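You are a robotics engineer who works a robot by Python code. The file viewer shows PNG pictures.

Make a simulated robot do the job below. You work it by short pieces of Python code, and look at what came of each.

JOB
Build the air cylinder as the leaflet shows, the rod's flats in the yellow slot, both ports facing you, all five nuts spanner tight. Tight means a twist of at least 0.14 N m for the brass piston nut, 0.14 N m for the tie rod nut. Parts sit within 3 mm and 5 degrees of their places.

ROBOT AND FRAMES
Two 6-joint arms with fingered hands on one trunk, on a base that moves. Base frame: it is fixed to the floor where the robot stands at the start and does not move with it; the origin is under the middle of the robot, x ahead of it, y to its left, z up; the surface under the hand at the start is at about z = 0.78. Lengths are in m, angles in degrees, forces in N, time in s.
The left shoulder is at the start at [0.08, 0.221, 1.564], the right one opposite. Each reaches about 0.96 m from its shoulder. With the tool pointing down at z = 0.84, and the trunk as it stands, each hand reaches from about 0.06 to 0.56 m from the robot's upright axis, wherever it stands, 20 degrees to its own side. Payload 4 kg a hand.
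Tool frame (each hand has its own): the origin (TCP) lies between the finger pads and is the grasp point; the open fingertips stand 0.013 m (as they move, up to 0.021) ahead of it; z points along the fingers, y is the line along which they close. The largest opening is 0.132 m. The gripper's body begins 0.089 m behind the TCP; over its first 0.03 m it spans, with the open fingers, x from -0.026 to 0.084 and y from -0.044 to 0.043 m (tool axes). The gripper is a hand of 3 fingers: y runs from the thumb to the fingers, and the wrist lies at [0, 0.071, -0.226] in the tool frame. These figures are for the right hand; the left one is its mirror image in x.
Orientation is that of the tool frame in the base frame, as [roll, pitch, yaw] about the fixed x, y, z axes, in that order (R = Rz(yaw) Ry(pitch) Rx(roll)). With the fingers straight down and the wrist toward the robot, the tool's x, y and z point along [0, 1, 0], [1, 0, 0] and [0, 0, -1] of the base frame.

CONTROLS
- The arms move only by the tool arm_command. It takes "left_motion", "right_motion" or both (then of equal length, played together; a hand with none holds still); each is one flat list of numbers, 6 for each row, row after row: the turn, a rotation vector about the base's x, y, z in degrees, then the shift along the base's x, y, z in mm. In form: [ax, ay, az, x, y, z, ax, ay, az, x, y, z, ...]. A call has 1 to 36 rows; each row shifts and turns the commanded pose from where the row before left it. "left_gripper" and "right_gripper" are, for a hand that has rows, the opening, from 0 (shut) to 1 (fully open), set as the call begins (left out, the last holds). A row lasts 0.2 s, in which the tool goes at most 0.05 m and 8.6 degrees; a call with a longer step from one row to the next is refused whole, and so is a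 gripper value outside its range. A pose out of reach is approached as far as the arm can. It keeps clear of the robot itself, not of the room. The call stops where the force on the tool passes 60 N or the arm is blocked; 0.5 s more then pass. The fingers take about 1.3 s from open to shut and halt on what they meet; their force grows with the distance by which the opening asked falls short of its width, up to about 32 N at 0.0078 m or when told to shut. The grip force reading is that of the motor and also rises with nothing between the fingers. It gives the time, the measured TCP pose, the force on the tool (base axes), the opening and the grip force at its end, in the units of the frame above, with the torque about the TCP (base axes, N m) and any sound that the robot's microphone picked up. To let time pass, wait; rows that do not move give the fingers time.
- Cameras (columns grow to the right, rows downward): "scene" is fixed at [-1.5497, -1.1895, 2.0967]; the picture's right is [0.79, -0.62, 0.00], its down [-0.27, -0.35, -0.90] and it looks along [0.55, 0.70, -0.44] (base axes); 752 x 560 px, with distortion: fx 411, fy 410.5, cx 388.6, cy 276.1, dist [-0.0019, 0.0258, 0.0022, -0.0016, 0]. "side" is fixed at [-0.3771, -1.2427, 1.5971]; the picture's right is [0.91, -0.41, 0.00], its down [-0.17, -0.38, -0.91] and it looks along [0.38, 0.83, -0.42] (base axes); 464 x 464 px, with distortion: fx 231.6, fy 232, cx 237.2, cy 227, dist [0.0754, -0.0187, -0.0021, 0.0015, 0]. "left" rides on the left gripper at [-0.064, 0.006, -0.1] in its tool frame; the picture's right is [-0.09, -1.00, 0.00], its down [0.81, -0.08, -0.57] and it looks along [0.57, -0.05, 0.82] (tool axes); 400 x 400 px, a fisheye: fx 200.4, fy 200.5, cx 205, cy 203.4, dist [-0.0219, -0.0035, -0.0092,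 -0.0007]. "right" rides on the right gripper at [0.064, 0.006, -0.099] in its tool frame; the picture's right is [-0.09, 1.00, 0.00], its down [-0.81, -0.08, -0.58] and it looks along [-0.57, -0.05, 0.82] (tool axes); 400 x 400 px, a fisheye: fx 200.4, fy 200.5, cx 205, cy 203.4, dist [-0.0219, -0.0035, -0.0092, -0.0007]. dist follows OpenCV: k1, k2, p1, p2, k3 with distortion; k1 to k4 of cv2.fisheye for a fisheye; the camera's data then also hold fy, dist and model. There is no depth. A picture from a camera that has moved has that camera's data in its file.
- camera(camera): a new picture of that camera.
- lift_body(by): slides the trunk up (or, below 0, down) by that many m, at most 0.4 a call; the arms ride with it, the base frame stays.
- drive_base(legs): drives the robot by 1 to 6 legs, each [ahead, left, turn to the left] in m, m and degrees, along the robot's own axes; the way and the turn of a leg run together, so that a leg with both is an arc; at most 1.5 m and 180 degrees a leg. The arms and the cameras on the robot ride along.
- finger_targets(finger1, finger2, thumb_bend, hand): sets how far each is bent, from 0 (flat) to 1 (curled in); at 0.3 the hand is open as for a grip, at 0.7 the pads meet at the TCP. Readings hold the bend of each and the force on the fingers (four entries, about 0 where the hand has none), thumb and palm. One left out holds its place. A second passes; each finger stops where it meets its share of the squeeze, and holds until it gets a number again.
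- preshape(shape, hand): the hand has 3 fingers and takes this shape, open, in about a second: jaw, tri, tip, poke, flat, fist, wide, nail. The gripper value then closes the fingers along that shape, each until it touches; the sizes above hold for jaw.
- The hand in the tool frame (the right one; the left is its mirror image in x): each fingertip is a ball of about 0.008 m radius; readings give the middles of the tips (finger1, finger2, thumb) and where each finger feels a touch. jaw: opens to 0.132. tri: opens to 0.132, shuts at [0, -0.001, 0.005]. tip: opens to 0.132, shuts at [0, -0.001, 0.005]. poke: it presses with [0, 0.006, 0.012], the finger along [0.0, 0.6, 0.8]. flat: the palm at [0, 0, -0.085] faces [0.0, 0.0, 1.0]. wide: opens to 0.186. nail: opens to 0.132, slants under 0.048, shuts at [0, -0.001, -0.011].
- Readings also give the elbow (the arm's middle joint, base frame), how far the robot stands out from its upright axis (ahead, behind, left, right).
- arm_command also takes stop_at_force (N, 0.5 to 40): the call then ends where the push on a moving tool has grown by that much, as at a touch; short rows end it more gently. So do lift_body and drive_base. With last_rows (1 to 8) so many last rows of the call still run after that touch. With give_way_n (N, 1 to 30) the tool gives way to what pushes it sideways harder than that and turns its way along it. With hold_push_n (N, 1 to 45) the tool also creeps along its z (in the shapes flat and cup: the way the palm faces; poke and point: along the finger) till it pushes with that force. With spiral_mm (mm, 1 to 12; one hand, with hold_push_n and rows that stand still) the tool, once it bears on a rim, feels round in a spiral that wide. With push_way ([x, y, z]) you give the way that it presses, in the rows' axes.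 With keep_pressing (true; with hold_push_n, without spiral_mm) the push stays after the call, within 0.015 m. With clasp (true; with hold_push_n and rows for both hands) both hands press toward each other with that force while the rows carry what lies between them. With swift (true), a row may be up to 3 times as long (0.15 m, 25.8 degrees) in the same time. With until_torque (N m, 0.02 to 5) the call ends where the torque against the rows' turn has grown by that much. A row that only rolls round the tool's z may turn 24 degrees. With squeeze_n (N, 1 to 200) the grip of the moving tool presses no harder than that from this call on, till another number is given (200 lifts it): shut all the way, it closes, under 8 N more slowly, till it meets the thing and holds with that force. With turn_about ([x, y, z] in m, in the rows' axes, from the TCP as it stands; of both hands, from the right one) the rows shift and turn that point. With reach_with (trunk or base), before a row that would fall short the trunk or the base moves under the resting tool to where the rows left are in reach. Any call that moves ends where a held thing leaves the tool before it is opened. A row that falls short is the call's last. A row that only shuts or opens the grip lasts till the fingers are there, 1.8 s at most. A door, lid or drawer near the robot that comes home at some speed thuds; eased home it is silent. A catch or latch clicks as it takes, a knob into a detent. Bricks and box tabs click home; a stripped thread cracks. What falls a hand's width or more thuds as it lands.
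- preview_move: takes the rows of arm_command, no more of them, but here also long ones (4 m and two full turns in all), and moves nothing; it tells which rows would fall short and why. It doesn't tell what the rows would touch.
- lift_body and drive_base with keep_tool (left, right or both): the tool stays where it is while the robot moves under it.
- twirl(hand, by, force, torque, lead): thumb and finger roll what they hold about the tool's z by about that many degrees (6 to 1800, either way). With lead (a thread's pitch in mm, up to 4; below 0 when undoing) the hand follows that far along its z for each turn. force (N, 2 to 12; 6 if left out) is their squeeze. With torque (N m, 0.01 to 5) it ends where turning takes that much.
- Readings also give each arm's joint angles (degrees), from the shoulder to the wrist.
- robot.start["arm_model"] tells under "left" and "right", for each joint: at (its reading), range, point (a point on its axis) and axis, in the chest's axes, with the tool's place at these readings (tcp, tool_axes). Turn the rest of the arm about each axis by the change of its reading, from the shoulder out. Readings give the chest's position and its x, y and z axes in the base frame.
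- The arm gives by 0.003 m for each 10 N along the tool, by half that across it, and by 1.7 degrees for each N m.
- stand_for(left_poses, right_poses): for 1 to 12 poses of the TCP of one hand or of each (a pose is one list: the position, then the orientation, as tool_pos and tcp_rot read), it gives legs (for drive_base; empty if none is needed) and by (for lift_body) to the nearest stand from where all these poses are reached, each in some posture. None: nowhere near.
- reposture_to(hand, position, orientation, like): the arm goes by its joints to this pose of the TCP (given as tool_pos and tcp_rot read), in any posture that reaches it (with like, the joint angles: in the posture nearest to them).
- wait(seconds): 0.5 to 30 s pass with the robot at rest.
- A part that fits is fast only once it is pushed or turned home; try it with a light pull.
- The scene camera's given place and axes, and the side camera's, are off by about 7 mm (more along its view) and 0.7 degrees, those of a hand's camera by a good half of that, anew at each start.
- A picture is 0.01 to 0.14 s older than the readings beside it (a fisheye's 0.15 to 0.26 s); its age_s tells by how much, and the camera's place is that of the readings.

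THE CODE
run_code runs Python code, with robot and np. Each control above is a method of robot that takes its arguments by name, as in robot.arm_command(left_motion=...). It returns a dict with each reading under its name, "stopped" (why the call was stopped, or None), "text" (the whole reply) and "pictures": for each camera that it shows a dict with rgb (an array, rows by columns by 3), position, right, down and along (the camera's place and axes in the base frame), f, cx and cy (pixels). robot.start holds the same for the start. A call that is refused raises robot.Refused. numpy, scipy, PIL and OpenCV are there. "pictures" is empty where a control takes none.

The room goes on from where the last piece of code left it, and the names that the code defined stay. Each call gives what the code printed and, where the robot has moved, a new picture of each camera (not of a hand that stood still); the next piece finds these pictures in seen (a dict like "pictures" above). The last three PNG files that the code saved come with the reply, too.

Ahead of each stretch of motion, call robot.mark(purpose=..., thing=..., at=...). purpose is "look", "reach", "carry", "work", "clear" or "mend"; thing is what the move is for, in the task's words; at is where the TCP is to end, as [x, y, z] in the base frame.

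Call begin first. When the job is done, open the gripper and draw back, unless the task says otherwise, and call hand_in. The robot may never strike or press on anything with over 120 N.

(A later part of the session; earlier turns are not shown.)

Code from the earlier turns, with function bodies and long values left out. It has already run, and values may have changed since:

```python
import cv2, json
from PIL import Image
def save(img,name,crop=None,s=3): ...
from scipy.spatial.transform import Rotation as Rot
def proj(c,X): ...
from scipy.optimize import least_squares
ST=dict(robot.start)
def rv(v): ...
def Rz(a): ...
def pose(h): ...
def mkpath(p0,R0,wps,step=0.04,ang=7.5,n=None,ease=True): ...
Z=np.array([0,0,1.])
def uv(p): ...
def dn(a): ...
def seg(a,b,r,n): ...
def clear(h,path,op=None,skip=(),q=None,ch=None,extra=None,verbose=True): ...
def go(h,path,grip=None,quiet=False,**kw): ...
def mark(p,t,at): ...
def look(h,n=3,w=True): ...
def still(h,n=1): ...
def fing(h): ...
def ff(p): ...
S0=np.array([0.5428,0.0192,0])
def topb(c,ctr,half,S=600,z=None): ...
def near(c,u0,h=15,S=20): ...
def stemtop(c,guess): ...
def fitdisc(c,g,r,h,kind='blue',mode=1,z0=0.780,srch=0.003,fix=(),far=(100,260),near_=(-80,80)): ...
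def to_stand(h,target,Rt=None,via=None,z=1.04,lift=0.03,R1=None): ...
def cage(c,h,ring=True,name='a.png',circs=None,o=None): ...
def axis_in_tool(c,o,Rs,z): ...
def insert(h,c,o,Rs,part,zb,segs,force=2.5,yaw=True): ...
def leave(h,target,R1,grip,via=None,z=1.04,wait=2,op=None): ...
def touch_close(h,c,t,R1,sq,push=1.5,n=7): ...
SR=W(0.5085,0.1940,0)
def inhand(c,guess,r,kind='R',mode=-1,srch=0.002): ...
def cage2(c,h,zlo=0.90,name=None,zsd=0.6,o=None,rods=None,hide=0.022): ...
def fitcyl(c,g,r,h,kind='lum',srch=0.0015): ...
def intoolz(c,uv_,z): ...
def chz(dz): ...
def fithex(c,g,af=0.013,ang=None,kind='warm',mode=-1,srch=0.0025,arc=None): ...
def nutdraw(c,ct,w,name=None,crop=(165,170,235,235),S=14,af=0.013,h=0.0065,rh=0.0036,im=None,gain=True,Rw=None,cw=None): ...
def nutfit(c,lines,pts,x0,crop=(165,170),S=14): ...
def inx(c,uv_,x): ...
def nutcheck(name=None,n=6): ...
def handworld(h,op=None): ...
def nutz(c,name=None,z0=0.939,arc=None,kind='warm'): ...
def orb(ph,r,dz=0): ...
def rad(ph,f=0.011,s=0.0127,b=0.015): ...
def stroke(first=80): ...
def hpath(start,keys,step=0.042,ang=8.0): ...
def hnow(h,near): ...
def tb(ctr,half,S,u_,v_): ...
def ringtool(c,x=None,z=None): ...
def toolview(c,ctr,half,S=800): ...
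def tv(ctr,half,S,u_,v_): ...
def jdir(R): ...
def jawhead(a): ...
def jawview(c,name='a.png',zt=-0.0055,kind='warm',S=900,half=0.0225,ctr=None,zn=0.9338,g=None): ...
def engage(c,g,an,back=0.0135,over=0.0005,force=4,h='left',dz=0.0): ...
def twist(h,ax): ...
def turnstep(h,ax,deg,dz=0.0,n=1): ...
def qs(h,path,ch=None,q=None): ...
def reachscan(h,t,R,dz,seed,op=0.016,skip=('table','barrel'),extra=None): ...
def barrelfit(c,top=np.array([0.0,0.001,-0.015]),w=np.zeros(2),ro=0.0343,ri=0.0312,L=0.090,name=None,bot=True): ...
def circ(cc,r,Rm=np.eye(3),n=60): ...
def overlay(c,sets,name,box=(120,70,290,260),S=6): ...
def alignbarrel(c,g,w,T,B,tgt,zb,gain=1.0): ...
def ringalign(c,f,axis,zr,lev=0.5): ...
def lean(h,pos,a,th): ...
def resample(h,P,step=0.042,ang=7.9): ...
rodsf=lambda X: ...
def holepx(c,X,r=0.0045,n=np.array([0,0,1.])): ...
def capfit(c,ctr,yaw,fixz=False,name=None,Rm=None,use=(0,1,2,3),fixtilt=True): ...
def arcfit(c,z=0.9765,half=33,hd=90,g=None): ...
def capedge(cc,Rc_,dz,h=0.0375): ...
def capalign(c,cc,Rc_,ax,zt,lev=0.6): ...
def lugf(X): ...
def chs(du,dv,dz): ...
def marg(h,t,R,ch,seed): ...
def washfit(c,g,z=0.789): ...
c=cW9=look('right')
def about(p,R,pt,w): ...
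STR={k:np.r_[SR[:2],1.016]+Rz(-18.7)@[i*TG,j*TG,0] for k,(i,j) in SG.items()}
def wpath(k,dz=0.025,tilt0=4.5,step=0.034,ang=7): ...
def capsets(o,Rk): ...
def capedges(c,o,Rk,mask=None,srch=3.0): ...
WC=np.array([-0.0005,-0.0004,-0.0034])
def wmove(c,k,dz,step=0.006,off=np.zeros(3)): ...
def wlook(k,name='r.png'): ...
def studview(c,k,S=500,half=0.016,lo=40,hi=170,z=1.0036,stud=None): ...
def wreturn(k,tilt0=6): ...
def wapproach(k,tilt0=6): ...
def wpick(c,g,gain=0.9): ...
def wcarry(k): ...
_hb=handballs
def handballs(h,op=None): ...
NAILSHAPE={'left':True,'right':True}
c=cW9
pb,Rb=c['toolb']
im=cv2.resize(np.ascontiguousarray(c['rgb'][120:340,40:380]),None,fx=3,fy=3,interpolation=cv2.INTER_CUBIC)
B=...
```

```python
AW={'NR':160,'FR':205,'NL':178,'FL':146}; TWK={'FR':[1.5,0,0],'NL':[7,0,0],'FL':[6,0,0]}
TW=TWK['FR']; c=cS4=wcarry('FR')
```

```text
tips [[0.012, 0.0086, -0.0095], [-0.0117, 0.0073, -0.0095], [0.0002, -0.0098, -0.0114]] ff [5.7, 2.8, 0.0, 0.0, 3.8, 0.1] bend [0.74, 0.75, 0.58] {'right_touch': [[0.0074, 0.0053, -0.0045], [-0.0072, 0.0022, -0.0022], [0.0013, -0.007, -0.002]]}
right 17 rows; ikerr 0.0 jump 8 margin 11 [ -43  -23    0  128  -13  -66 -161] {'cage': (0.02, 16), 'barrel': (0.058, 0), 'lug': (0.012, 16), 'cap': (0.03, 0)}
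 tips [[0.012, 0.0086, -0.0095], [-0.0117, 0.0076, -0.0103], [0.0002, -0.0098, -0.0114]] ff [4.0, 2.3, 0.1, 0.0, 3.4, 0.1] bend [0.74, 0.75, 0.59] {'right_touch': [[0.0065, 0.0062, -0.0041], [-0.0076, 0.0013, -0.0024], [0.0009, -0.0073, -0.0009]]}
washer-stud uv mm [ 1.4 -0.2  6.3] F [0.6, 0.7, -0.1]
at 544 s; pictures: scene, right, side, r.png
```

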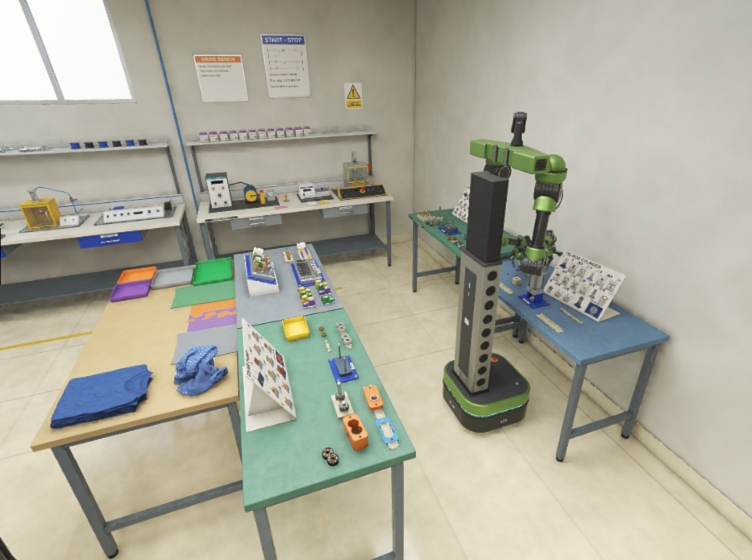

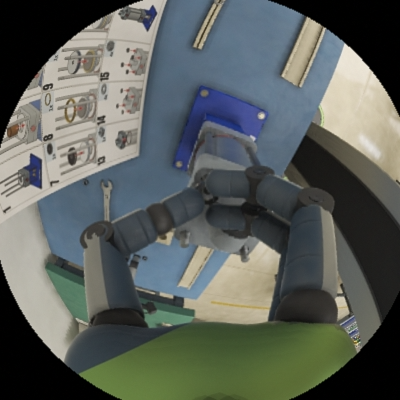

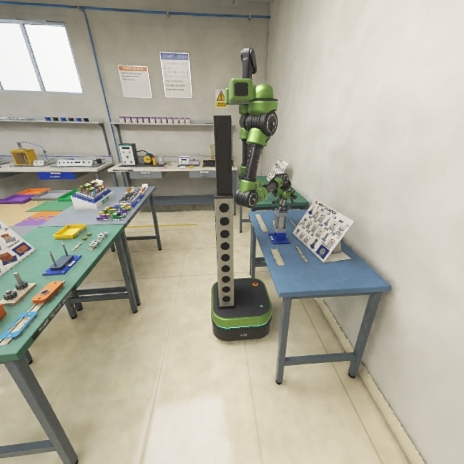

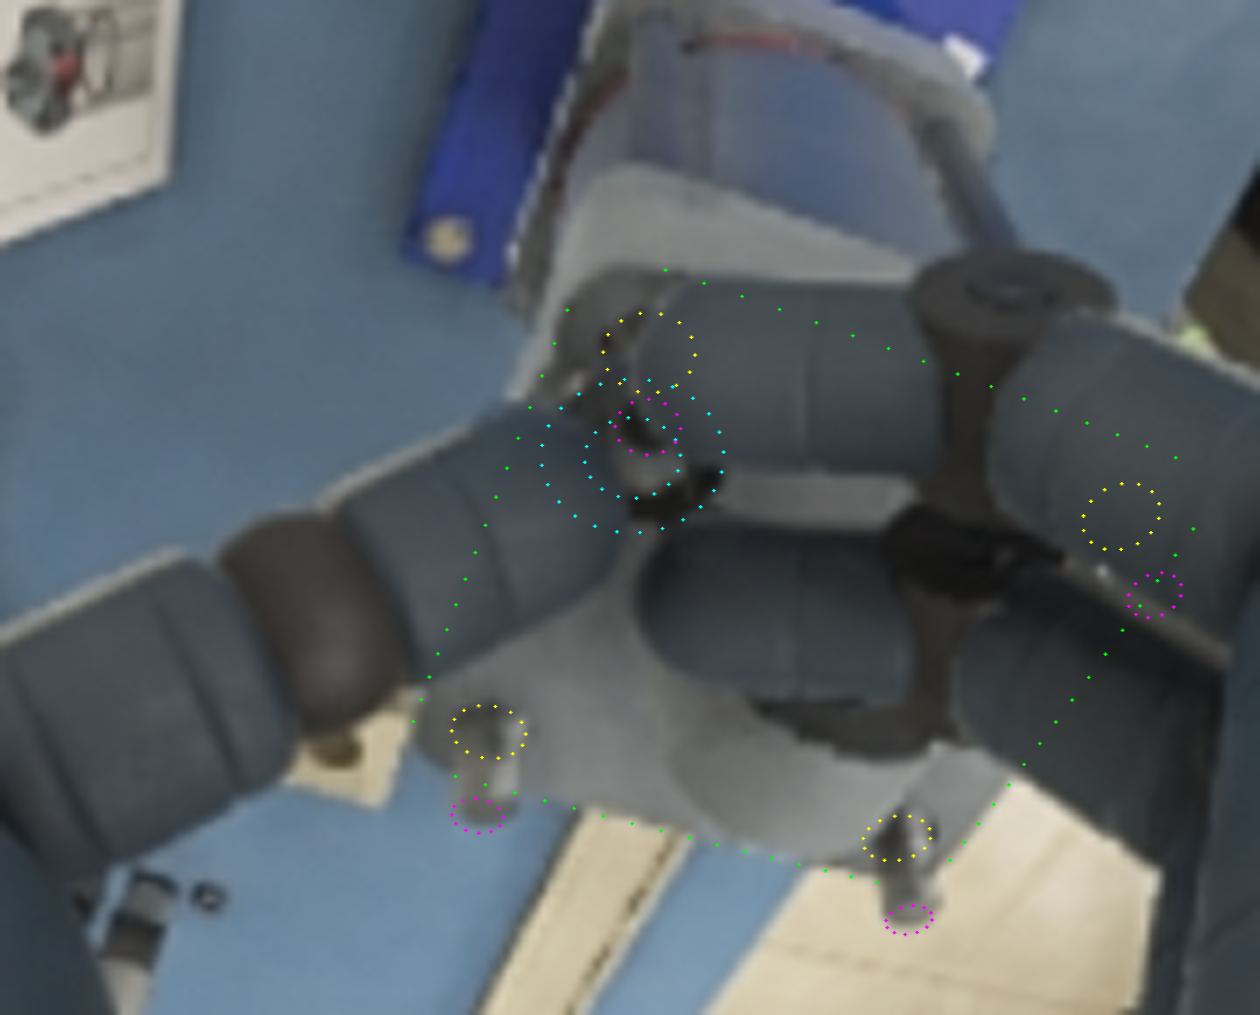

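```python
def wfromtouch(T):
    T=np.array(T,float); s=least_squares(lambda p:np.hypot(T[:,0]-p[0],T[:,1]-p[1])-0.0079,[0,0]); n=np.cross(T[1]-T[0],T[2]-T[0]); n/=n[2]
    z=T[0,2]-n[:2]@(s.x-T[0,:2]); n/=np.linalg.norm(n); return np.r_[s.x,z],n
Ts=[]
for _ in range(1): Ts.append(ST['right_touch'])
Ts.append([[0.0074,0.0053,-0.0045],[-0.0072,0.0022,-0.0022],[0.0013,-0.007,-0.002]])
wc,wn=wfromtouch(np.mean(Ts,0)); print(wc,np.degrees(wn))
c=cS4; pb,Rb=c['toolb']; Rn=Rb@Rot.from_rotvec(np.cross([0,0,1],wn)).as_matrix()
cg=dict(c); cg['rgb']=np.clip((c['rgb'].astype(float)-15)*1.9,0,255).astype(np.uint8)
overlay(cg,[(circ(pb+Rb@wc,0.008,Rn,n=24),(0,255,255)),(circ(pb+Rb@wc,0.0042,Rn,n=16),(0,255,255))]+capsets(SR,Rz(-18.7)),'r.png',(170,160,260,270),11)
print(uv(pb+Rb@wc-STR['FR'])*1000)
```

```text
[ 0.0006  0.0008 -0.0028] [ 5.0016 10.1412 56.1689]
[ 0.7833 -1.69    5.681 ]
at 544 s; pictures: r.png
```

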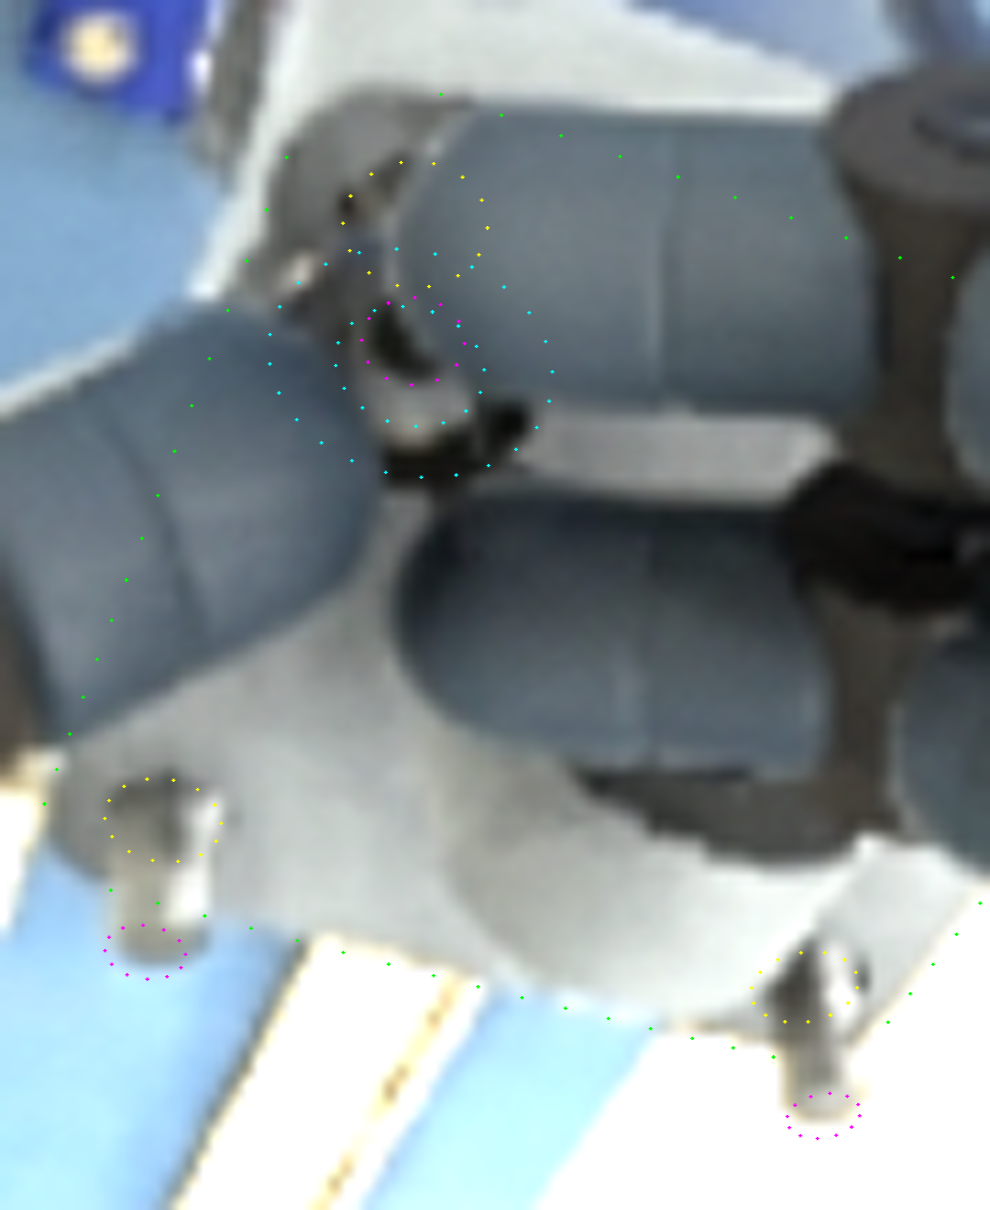

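```python
def winsert(c,k,wc,off=np.zeros(3),depth=0.0038):
    pb,Rb=c['toolb']; p,R=pose('right'); d=STR[k]+off-depth*Z-(pb+Rb@wc); print(uv(d))
    h1=np.r_[d[:2],min(-0.001,d[2]+depth+0.003)]
    r=go('right',[(p+h1,R)]+mkpath(p+h1,R,[(p+d,R,0.0023)]),stop_at_force=3); fing('right')
    c=look('right',w=False); pb,Rb=c['toolb']; e=uv(pb+Rb@wc-STR[k])*1000; print('washer-stud uv mm',np.round(e,1))
    cg=dict(c); cg['rgb']=np.clip((c['rgb'].astype(float)-15)*1.9,0,255).astype(np.uint8)
    overlay(cg,[(circ(pb+Rb@wc,0.008,Rb,n=24),(0,255,255)),(circ(STR[k],0.003,n=12),(255,0,255))],'r.png',(165,160,245,230),12); return c,e,r
c,e,r=winsert(cS4,'FR',wc,off=0.0003*Rb[:,0]*[1,1,0]-0.0005*Z)
```

```text
[-0.0007  0.0014 -0.01  ]
t=545.9 stopped=stopped in row 4 (right hand): the force on the tool changed by as much as was asked; the commanded pose now lies on the row's line, as far along as the tool got
 right pos=[0.5635, -0.0151, 1.0099] rot=[-178.6, 0.4, -83.7] F=[1.1, 0.6, -0.1] M=[0.0, 0.03, 0.01] open=0.0001 grip=4.5 q=[-42.5, -23.6, 0.0, 124.5, -12.8, -61.4, -160.3]
['clock: 545.9', "right joints allow a turn about the tool's z of: [80.0, 0.0]", "stopped in row 4 (right hand): the force on the tool changed by as much as was asked; the commanded pose now lies on the row's line, as far along as the tool got"]
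 tips [[0.012, 0.0086, -0.0095], [-0.0117, 0.0076, -0.0103], [0.0, -0.0097, -0.0119]] ff [5.9, 3.4, 0.0, 0.0, 4.8, 0.1] bend [0.74, 0.75, 0.59] {'right_touch': [[0.0064, 0.0054, -0.0039], [-0.0069, 0.0009, -0.003], [0.0011, -0.006, -0.0019]]}
washer-stud uv mm [ 0.4  0.7 -3.7]
at 546 s; pictures: scene, right, side, r.png
```

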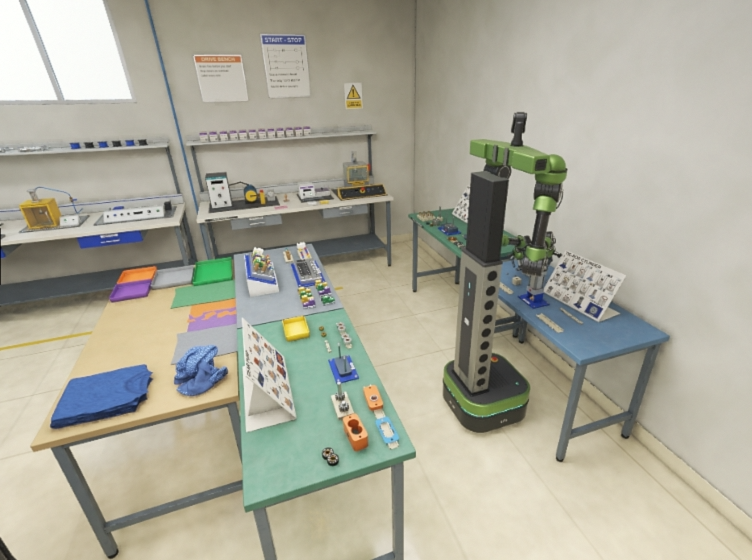

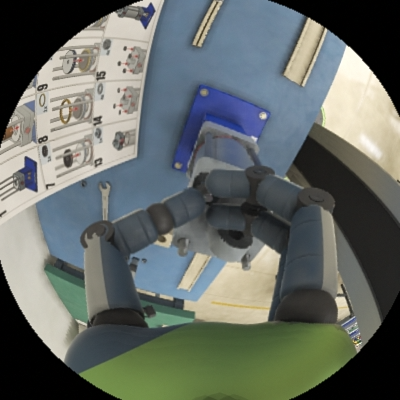

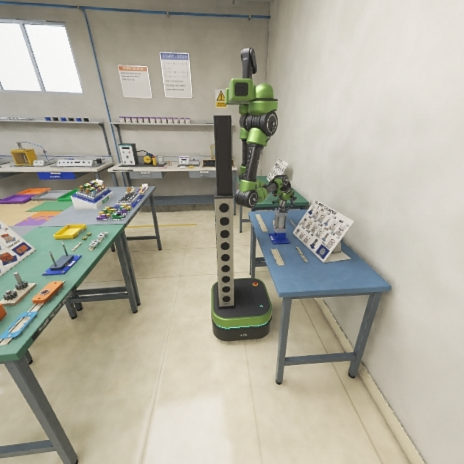

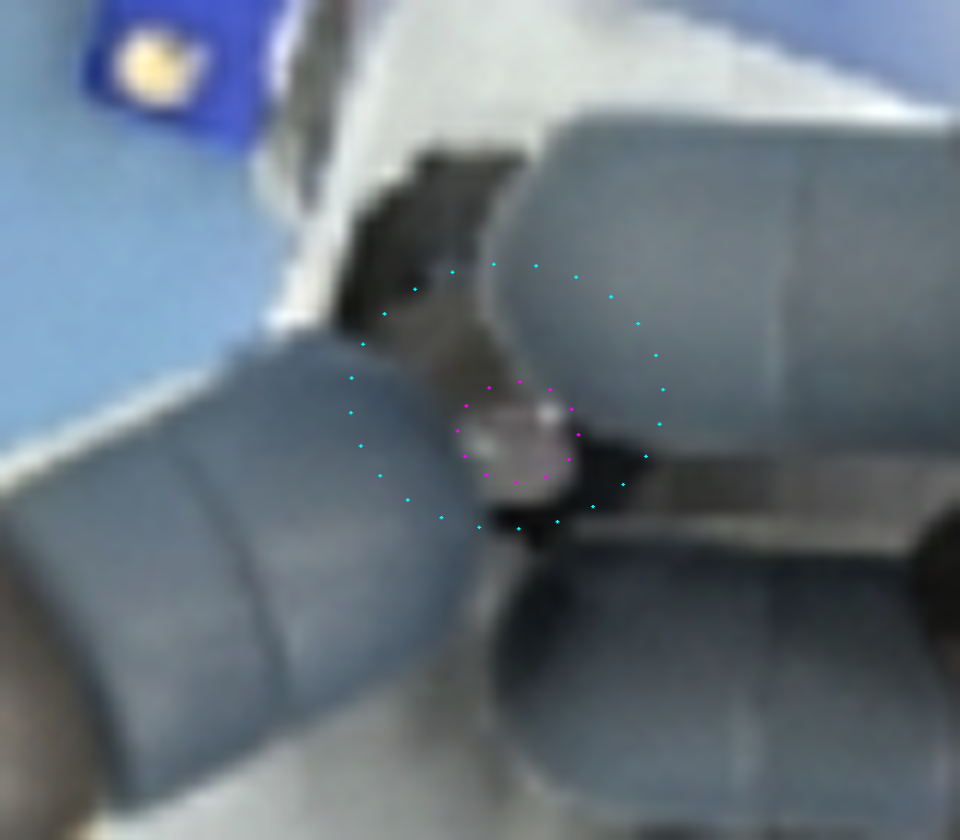

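```python
def wrelease(k):
    p,R=pose('right'); mark('clear','washer',p+0.03*Z)
    r=go('right',still('right',1)+mkpath(p,R,[(p+0.03*Z,R,0.015)]),grip=0.013/0.132,squeeze_n=200,quiet=True)
    c=look('right',w=False); save(c['rgb'],'l.png',(140,130,280,280),6); return c
cS5=wrelease('FR')
Image.fromarray(np.hstack([studview(cS5,'FR'),studview(cS5,'NR')])).save('a.png')
```

```text
at 548 s; pictures: scene, right, side, l.png, a.png
```

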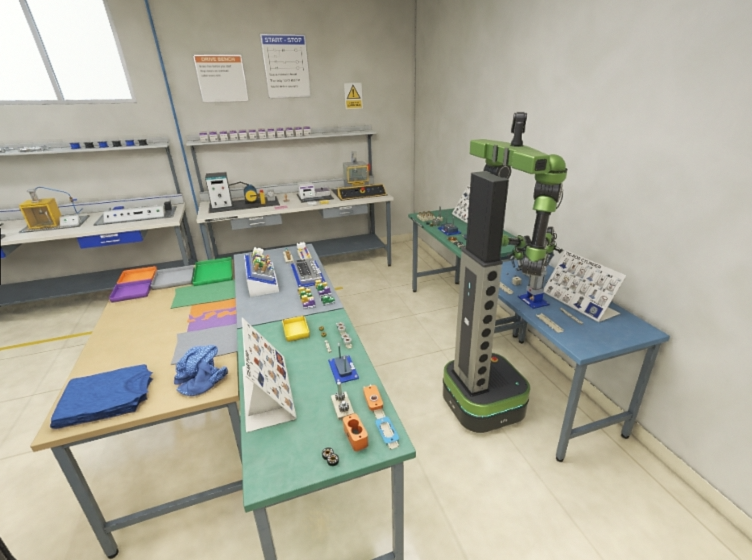

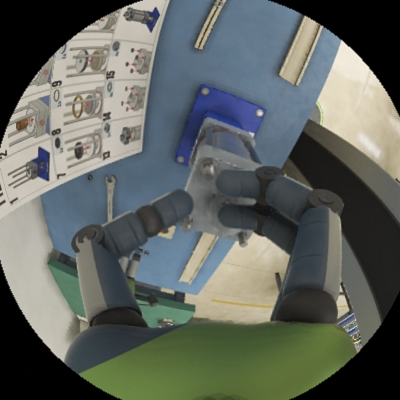

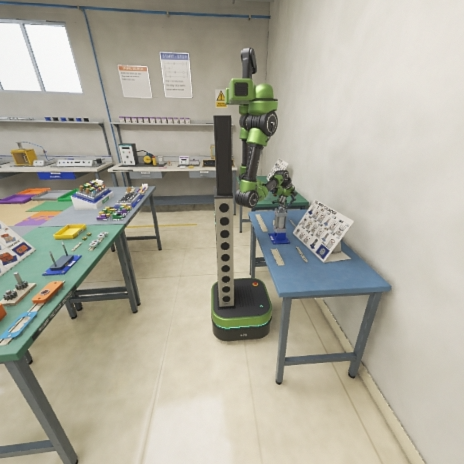

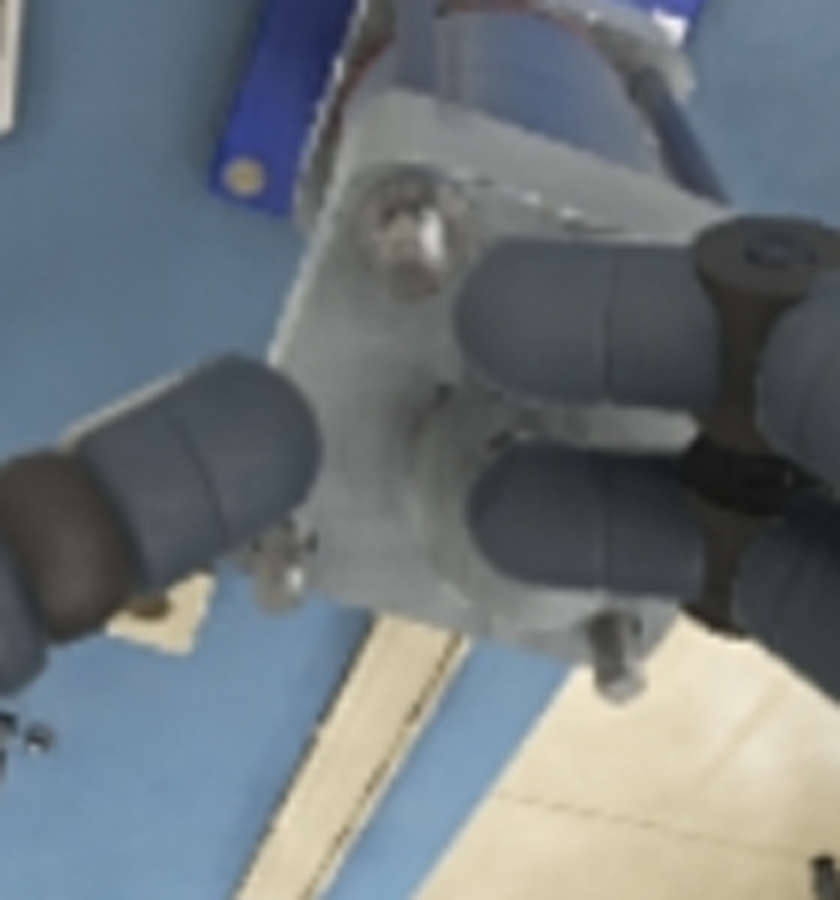

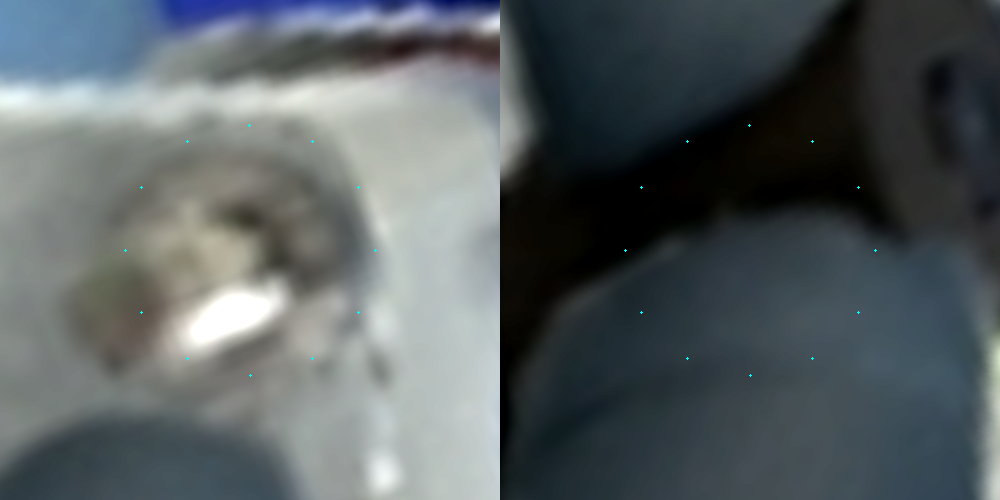

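```python
c=cS5=look('right',n=5); 
Image.fromarray(np.hstack([studview(cS5,'FR',lo=60,hi=200),studview(cS5,'FL',lo=60,hi=200)])).save('a.png')
overlay(c,capsets(SR,Rz(-18.7))+[(circ(STR['FR']-0.0124*Z,0.008,n=16),(0,255,255))],'r.png',(170,140,270,260),9)
```

```text
at 548 s; pictures: scene, side, a.png, r.png
```

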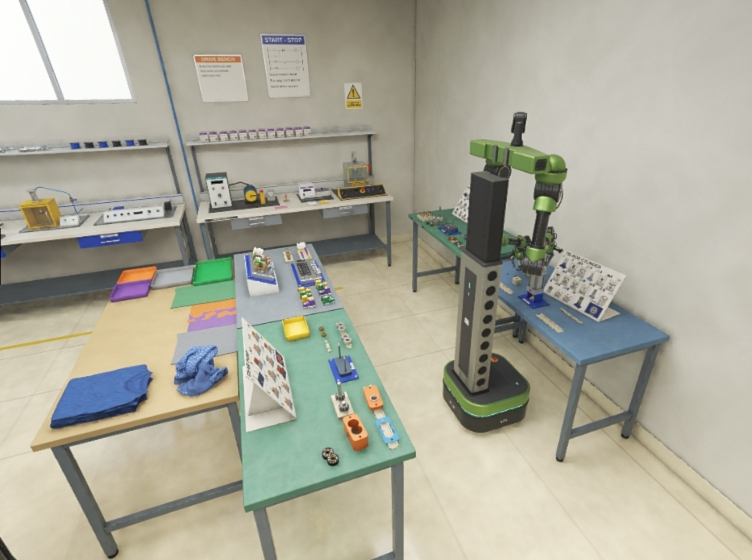

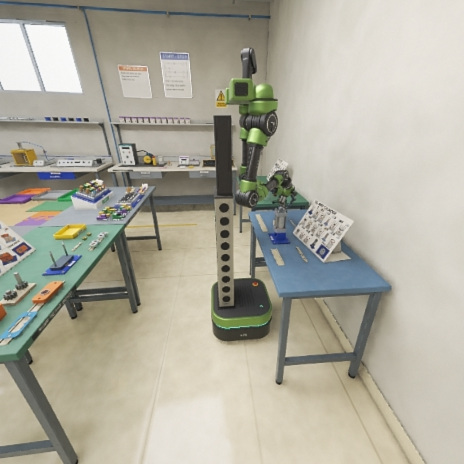

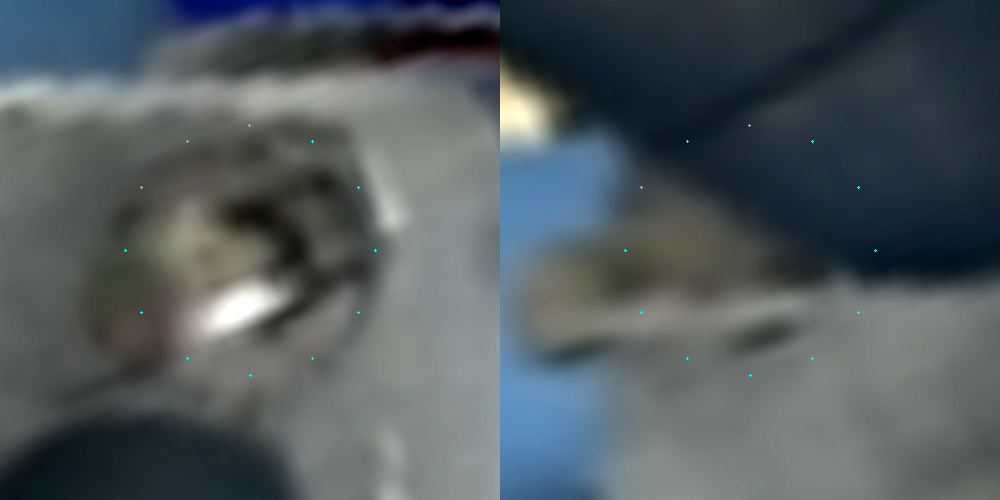

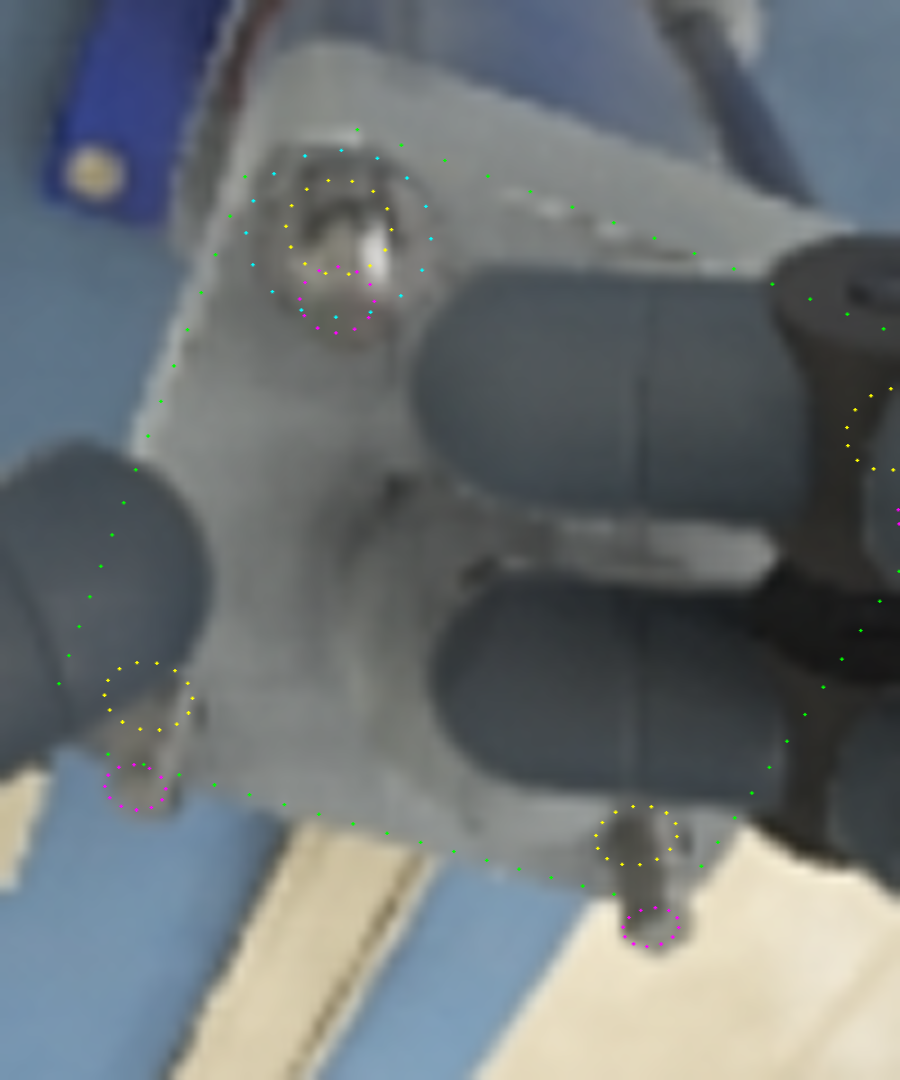

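```python
RW=dn(90)@rv([6.5,0,0])
res_=wapproach(2,tilt0=1.5)
if res_: c,g=wpick(*res_)
```

```text
right 17 rows; ikerr 0.0 jump 9 margin 13 [-13  -4   0  69 -46 -82 -63] {'leaflet': (0.057, 16), 'cage': (0.031, 0), 'lug': (0.043, 0), 'cap': (0.041, 0)}
[ 0.5973 -0.0522  0.789 ] 0.5 err uv mm [1.5 2.2 8.5]
 tips [[0.0123, 0.0139, -0.0114], [-0.0115, 0.0133, -0.0119], [0.0001, -0.0159, -0.012]] ff [0.0, 0.9, 0.1, 0.1, 1.1, 0.0] bend [0.72, 0.72, 0.52] {'right_touch': [None, [-0.0075, 0.0159, -0.0047], [-0.0031, -0.0133, -0.0013]]}
[0.0, -0.4, 1.2]
0.55 err uv mm [-0.3  1.2  0.3]
t=556.2 stopped=None
 right pos=[0.5494, -0.2406, 0.7862] rot=[-173.5, -0.3, 161.5] F=[0.2, 0.7, 1.5] M=[0.0, 0.03, 0.02] open=0.0 grip=4.7 q=[-12.5, -3.5, 0.0, 67.1, -45.9, -80.6, -62.8]
 tips [[0.0123, 0.0084, -0.0108], [-0.0125, 0.0077, -0.0104], [-0.0002, -0.0088, -0.0125]] ff [4.8, 5.4, 0.0, 0.0, 6.6, 0.0] bend [0.74, 0.74, 0.58] {'right_touch': [[0.007, 0.0027, -0.0026], [-0.0068, 0.0056, -0.0039], [-0.0003, -0.0074, -0.0018]]}
washer plane in tool [-0.0003 -0.0008 -0.0026]
at 556 s; pictures: scene, right, side, r.png
```

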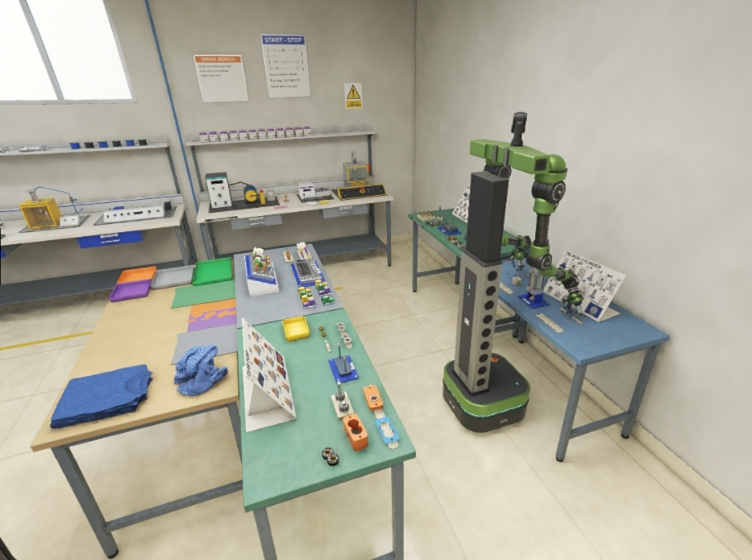

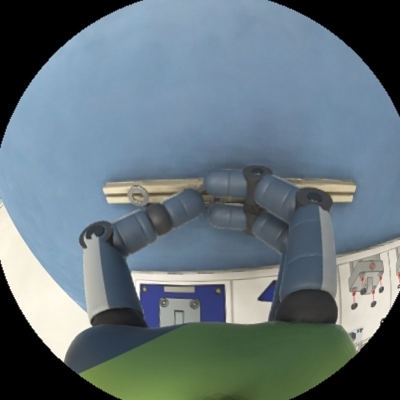

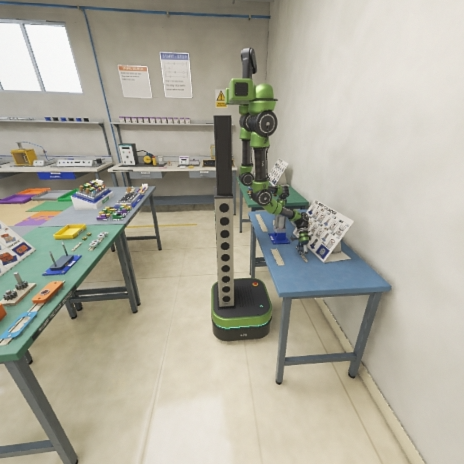

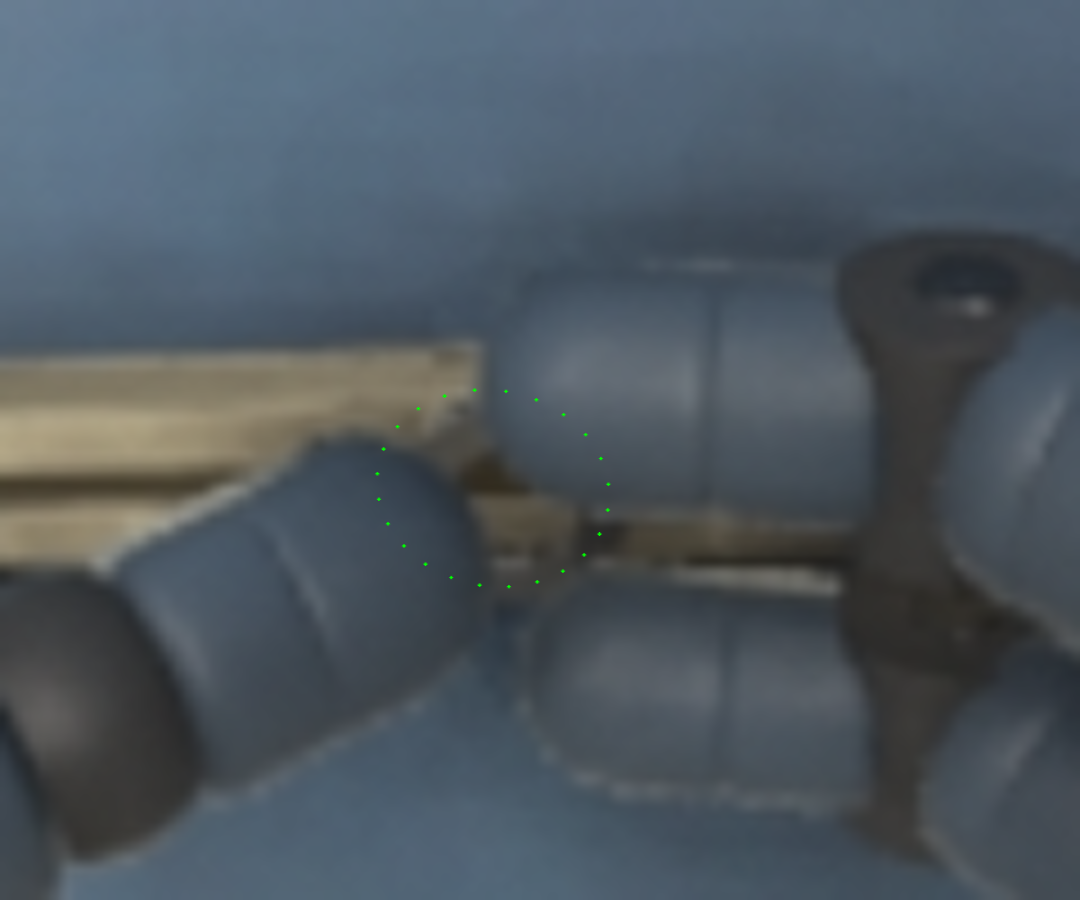

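```python
def wcarry(k,tilt0=6.5):
    p,R=pose('right'); mark('carry','washer',STR[k]-0.006*Z)
    r=go('right',mkpath(p,R,[(p+0.005*Z,R,0.0025),(p+0.014*Z,R,0.009)]),quiet=True); fing('right')
    ff=ST['right_finger forces']; Ts=[ST['right_touch']]
    if min(ff[0],ff[1],ff[4])<0.8 or r['stopped']:
        c=look('right',w=False); save(c['rgb'],'r.png',(150,140,270,240),9); print('check grip'); return None
    P=wpath(k,dz=0.022,tilt0=tilt0); res,q=clear('right',P,op=0.003,skip=('table',)); Q=qs('right',P)
    if Q[:,-1].max()>1 or min(v[0] for v in res.values())<0.003: print('not moved'); return None
    p1,R1=P[-1]; P+=[(p1-0.009*Z,R1),(p1-0.015*Z,R1)]
    r=go('right',P,quiet=True); fing('right'); Ts.append(ST['right_touch'])
    if r['stopped']: c=look('right',w=False); save(c['rgb'],'r.png',s=2); return None
    c=look('right'); Ts.append(ST['right_touch']); fing('right'); pb,Rb=c['toolb']
    wc,wn=wfromtouch(np.mean(Ts,0)); Rn=Rb@Rot.from_rotvec(np.cross([0,0,1],wn)).as_matrix()
    print(wc,np.round(np.degrees(wn[:2])),'washer-stud uv mm',np.round(uv(pb+Rb@wc-STR[k])*1000,1),'F',ST['right_force'])
    cg=dict(c); cg['rgb']=np.clip((c['rgb'].astype(float)-15)*1.6,0,255).astype(np.uint8)
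    overlay(cg,[(circ(pb+Rb@wc,0.008,Rn,n=24),(0,255,255)),(circ(pb+Rb@wc,0.0042,Rn,n=16),(0,255,255))]+capsets(SR,Rz(-18.7)),'r.png',(140,90,310,240),7); return c,wc
TW=TWK['FL']; out=wcarry('FL')
```

```text
tips [[0.0123, 0.0084, -0.0108], [-0.012, 0.0086, -0.0103], [-0.0002, -0.0088, -0.0125]] ff [2.9, 5.8, 0.0, 0.0, 3.7, 0.0] bend [0.74, 0.74, 0.59] {'right_touch': [[0.0071, 0.0029, -0.0034], [-0.006, 0.0053, -0.0038], [-0.0003, -0.0068, -0.002]]}
right 14 rows; ikerr 0.0 jump 10 margin 9 [ -62   -6    0  113  -48 -106  -99] {'cage': (0.02, 13), 'lug': (0.015, 13), 'cap': (0.034, 13)}
 tips [[0.0119, 0.0072, -0.0112], [-0.0119, 0.0083, -0.0094], [-0.0002, -0.0088, -0.0125]] ff [2.5, 5.5, 0.1, 0.1, 4.3, 0.0] bend [0.75, 0.74, 0.59] {'right_touch': [[0.0074, 0.0021, -0.0024], [-0.0073, 0.0047, -0.0043], [-0.0001, -0.0062, -0.0018]]}
 tips [[0.0119, 0.0072, -0.0112], [-0.0119, 0.0083, -0.0094], [-0.0002, -0.0088, -0.0125]] ff [2.6, 5.5, 0.0, 0.0, 4.3, 0.0] bend [0.75, 0.74, 0.59] {'right_touch': [[0.0068, 0.0021, -0.003], [-0.0071, 0.0042, -0.0044], [-0.0009, -0.0059, -0.002]]}
[-0.0003  0.0013 -0.0032] [-3.  9.] washer-stud uv mm [-0.8  2.   7. ] F [0.0, 0.1, 0.0]
at 562 s; pictures: scene, right, side, r.png
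```

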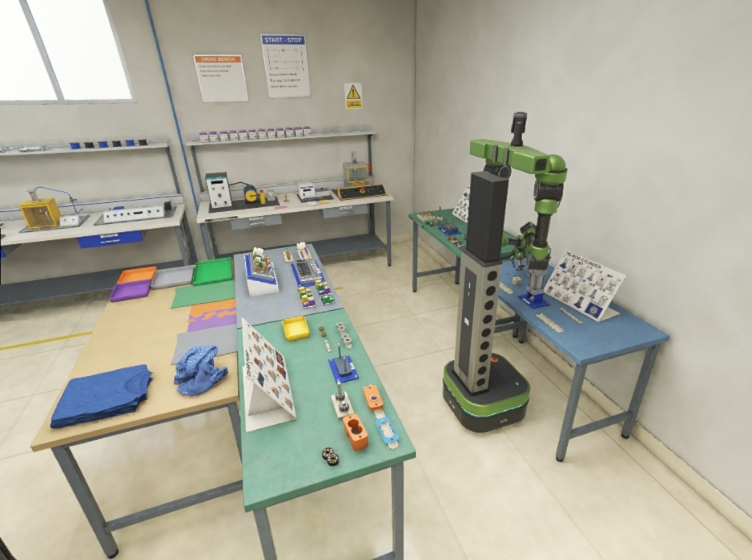

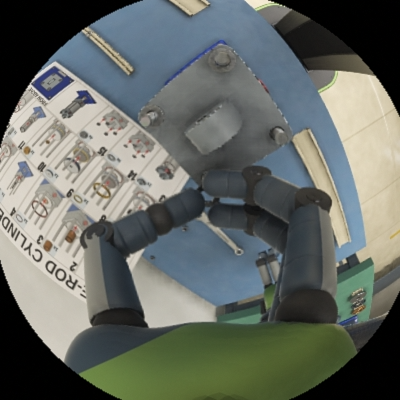

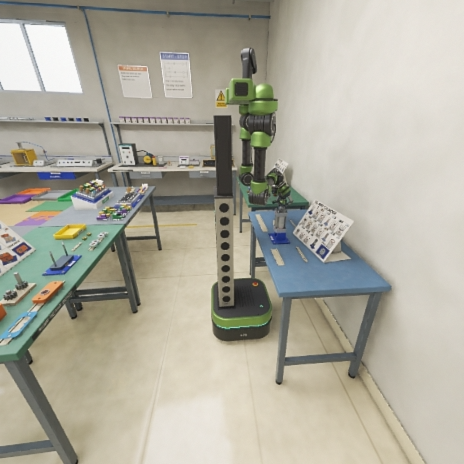

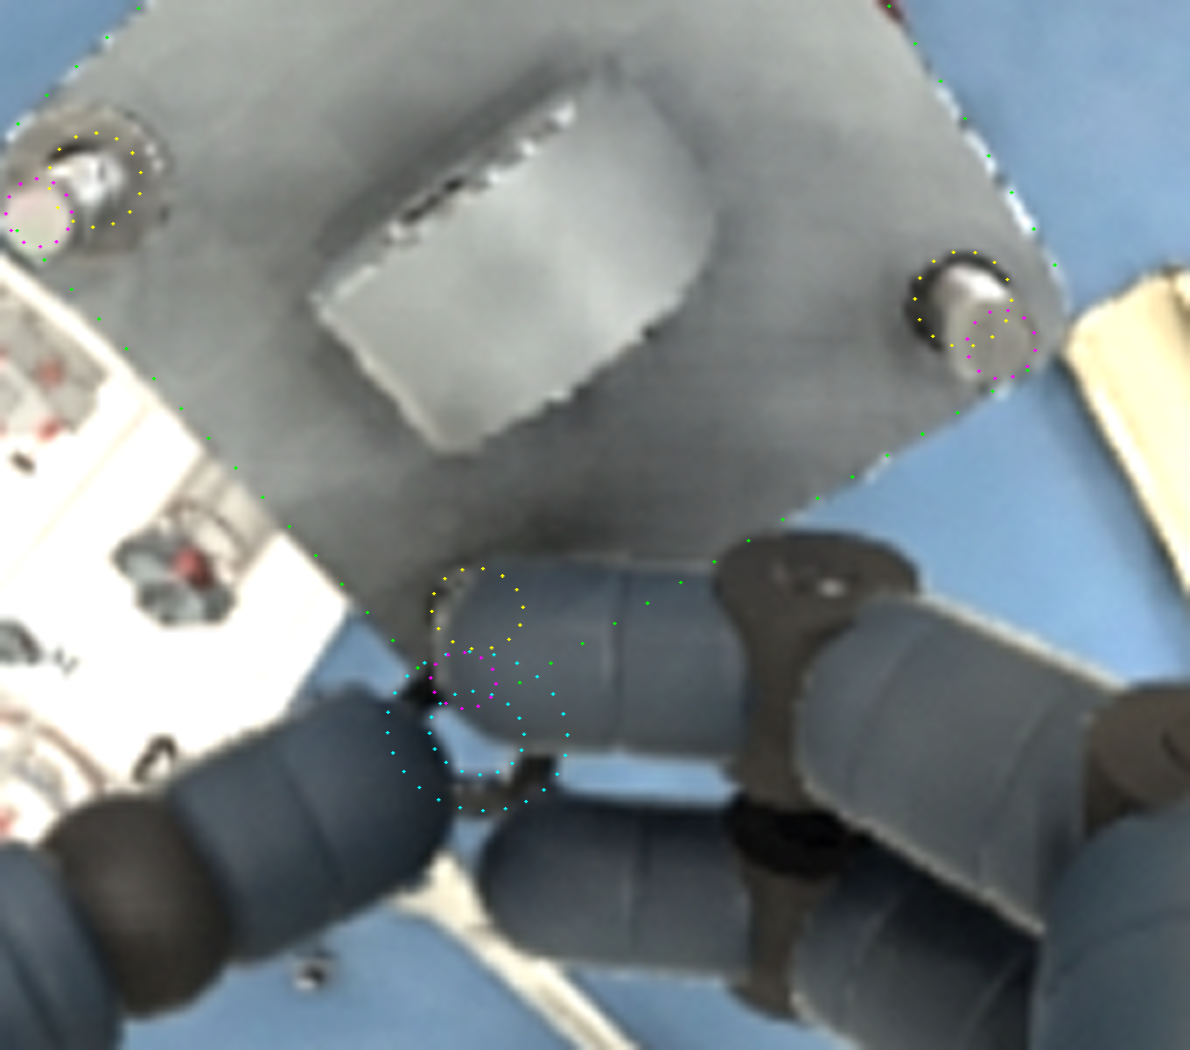

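```python
c,wc=out; wc=wc+[-0.0001,-0.0003,0]
c,e,r=winsert(c,'FL',wc)
```

```text
[ 0.0005 -0.0019 -0.0109]
t=562.8 stopped=None
 right pos=[0.5795, 0.0358, 1.0097] rot=[-173.8, 0.0, -142.8] F=[0.7, 0.0, 0.7] M=[-0.01, -0.01, -0.02] open=0.0 grip=5.4 q=[-61.9, -7.0, 0.0, 109.7, -47.5, -103.0, -95.2]
 tips [[0.0119, 0.0072, -0.0112], [-0.0119, 0.0083, -0.0094], [-0.0002, -0.0088, -0.0125]] ff [2.6, 5.4, 0.1, 0.1, 4.7, 0.1] bend [0.75, 0.74, 0.59] {'right_touch': [[0.0074, 0.0023, -0.0026], [-0.0078, 0.0045, -0.0041], [-0.0007, -0.0055, -0.002]]}
washer-stud uv mm [-0.4 -0.7 -3.1]
at 563 s; pictures: scene, right, side, r.png
```

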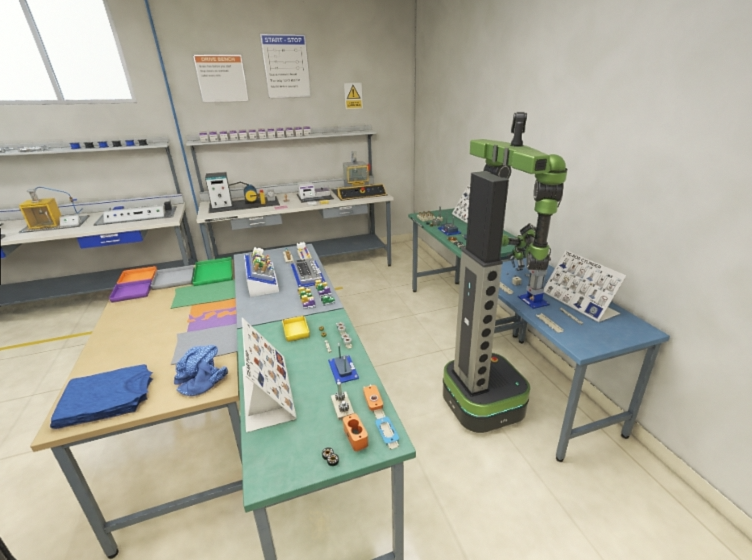

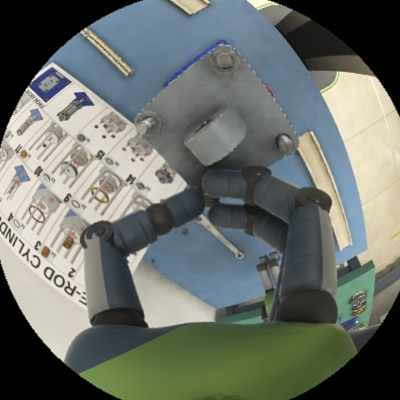

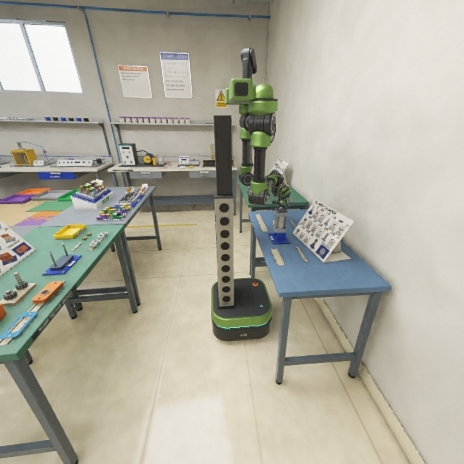

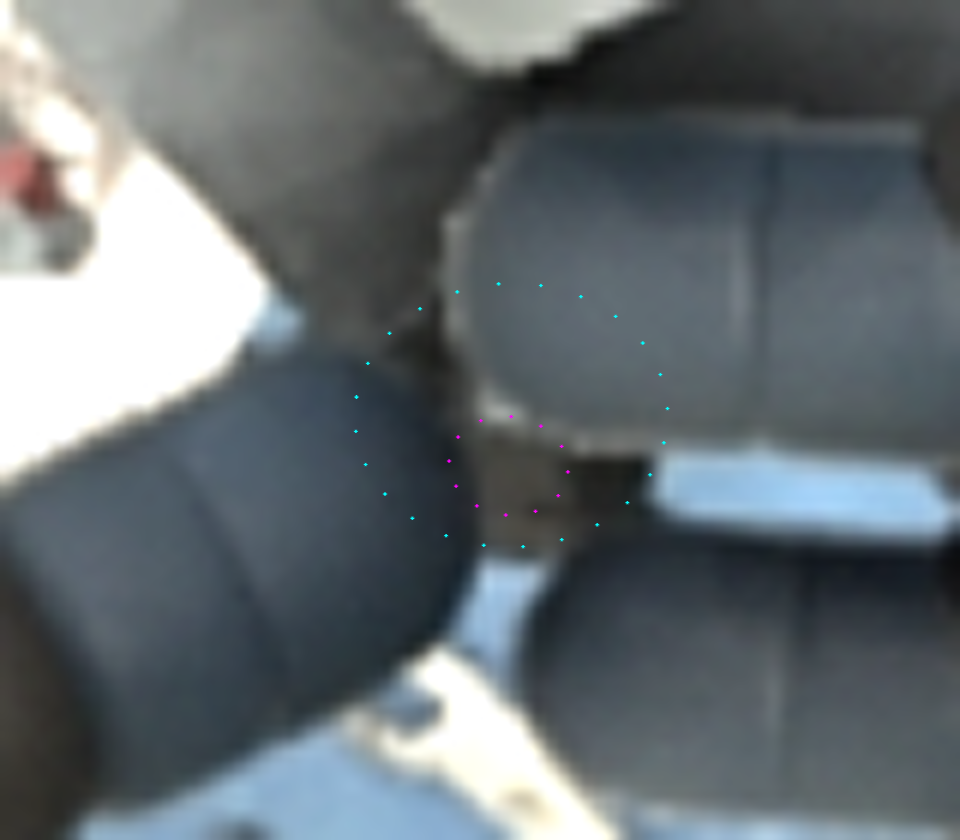

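```python
def wrelease(k,up=0.033):
    p,R=pose('right'); mark('clear','washer',p+up*Z)
    r=go('right',still('right',1)+mkpath(p,R,[(p+up*Z,R,0.017)]),grip=0.013/0.132,squeeze_n=200,quiet=True)
    c=look('right'); save(c['rgb'],'l.png',(130,40,310,220),6); return c
cS6=wrelease('FL')
```

```text
at 565 s; pictures: scene, right, side, l.png
```

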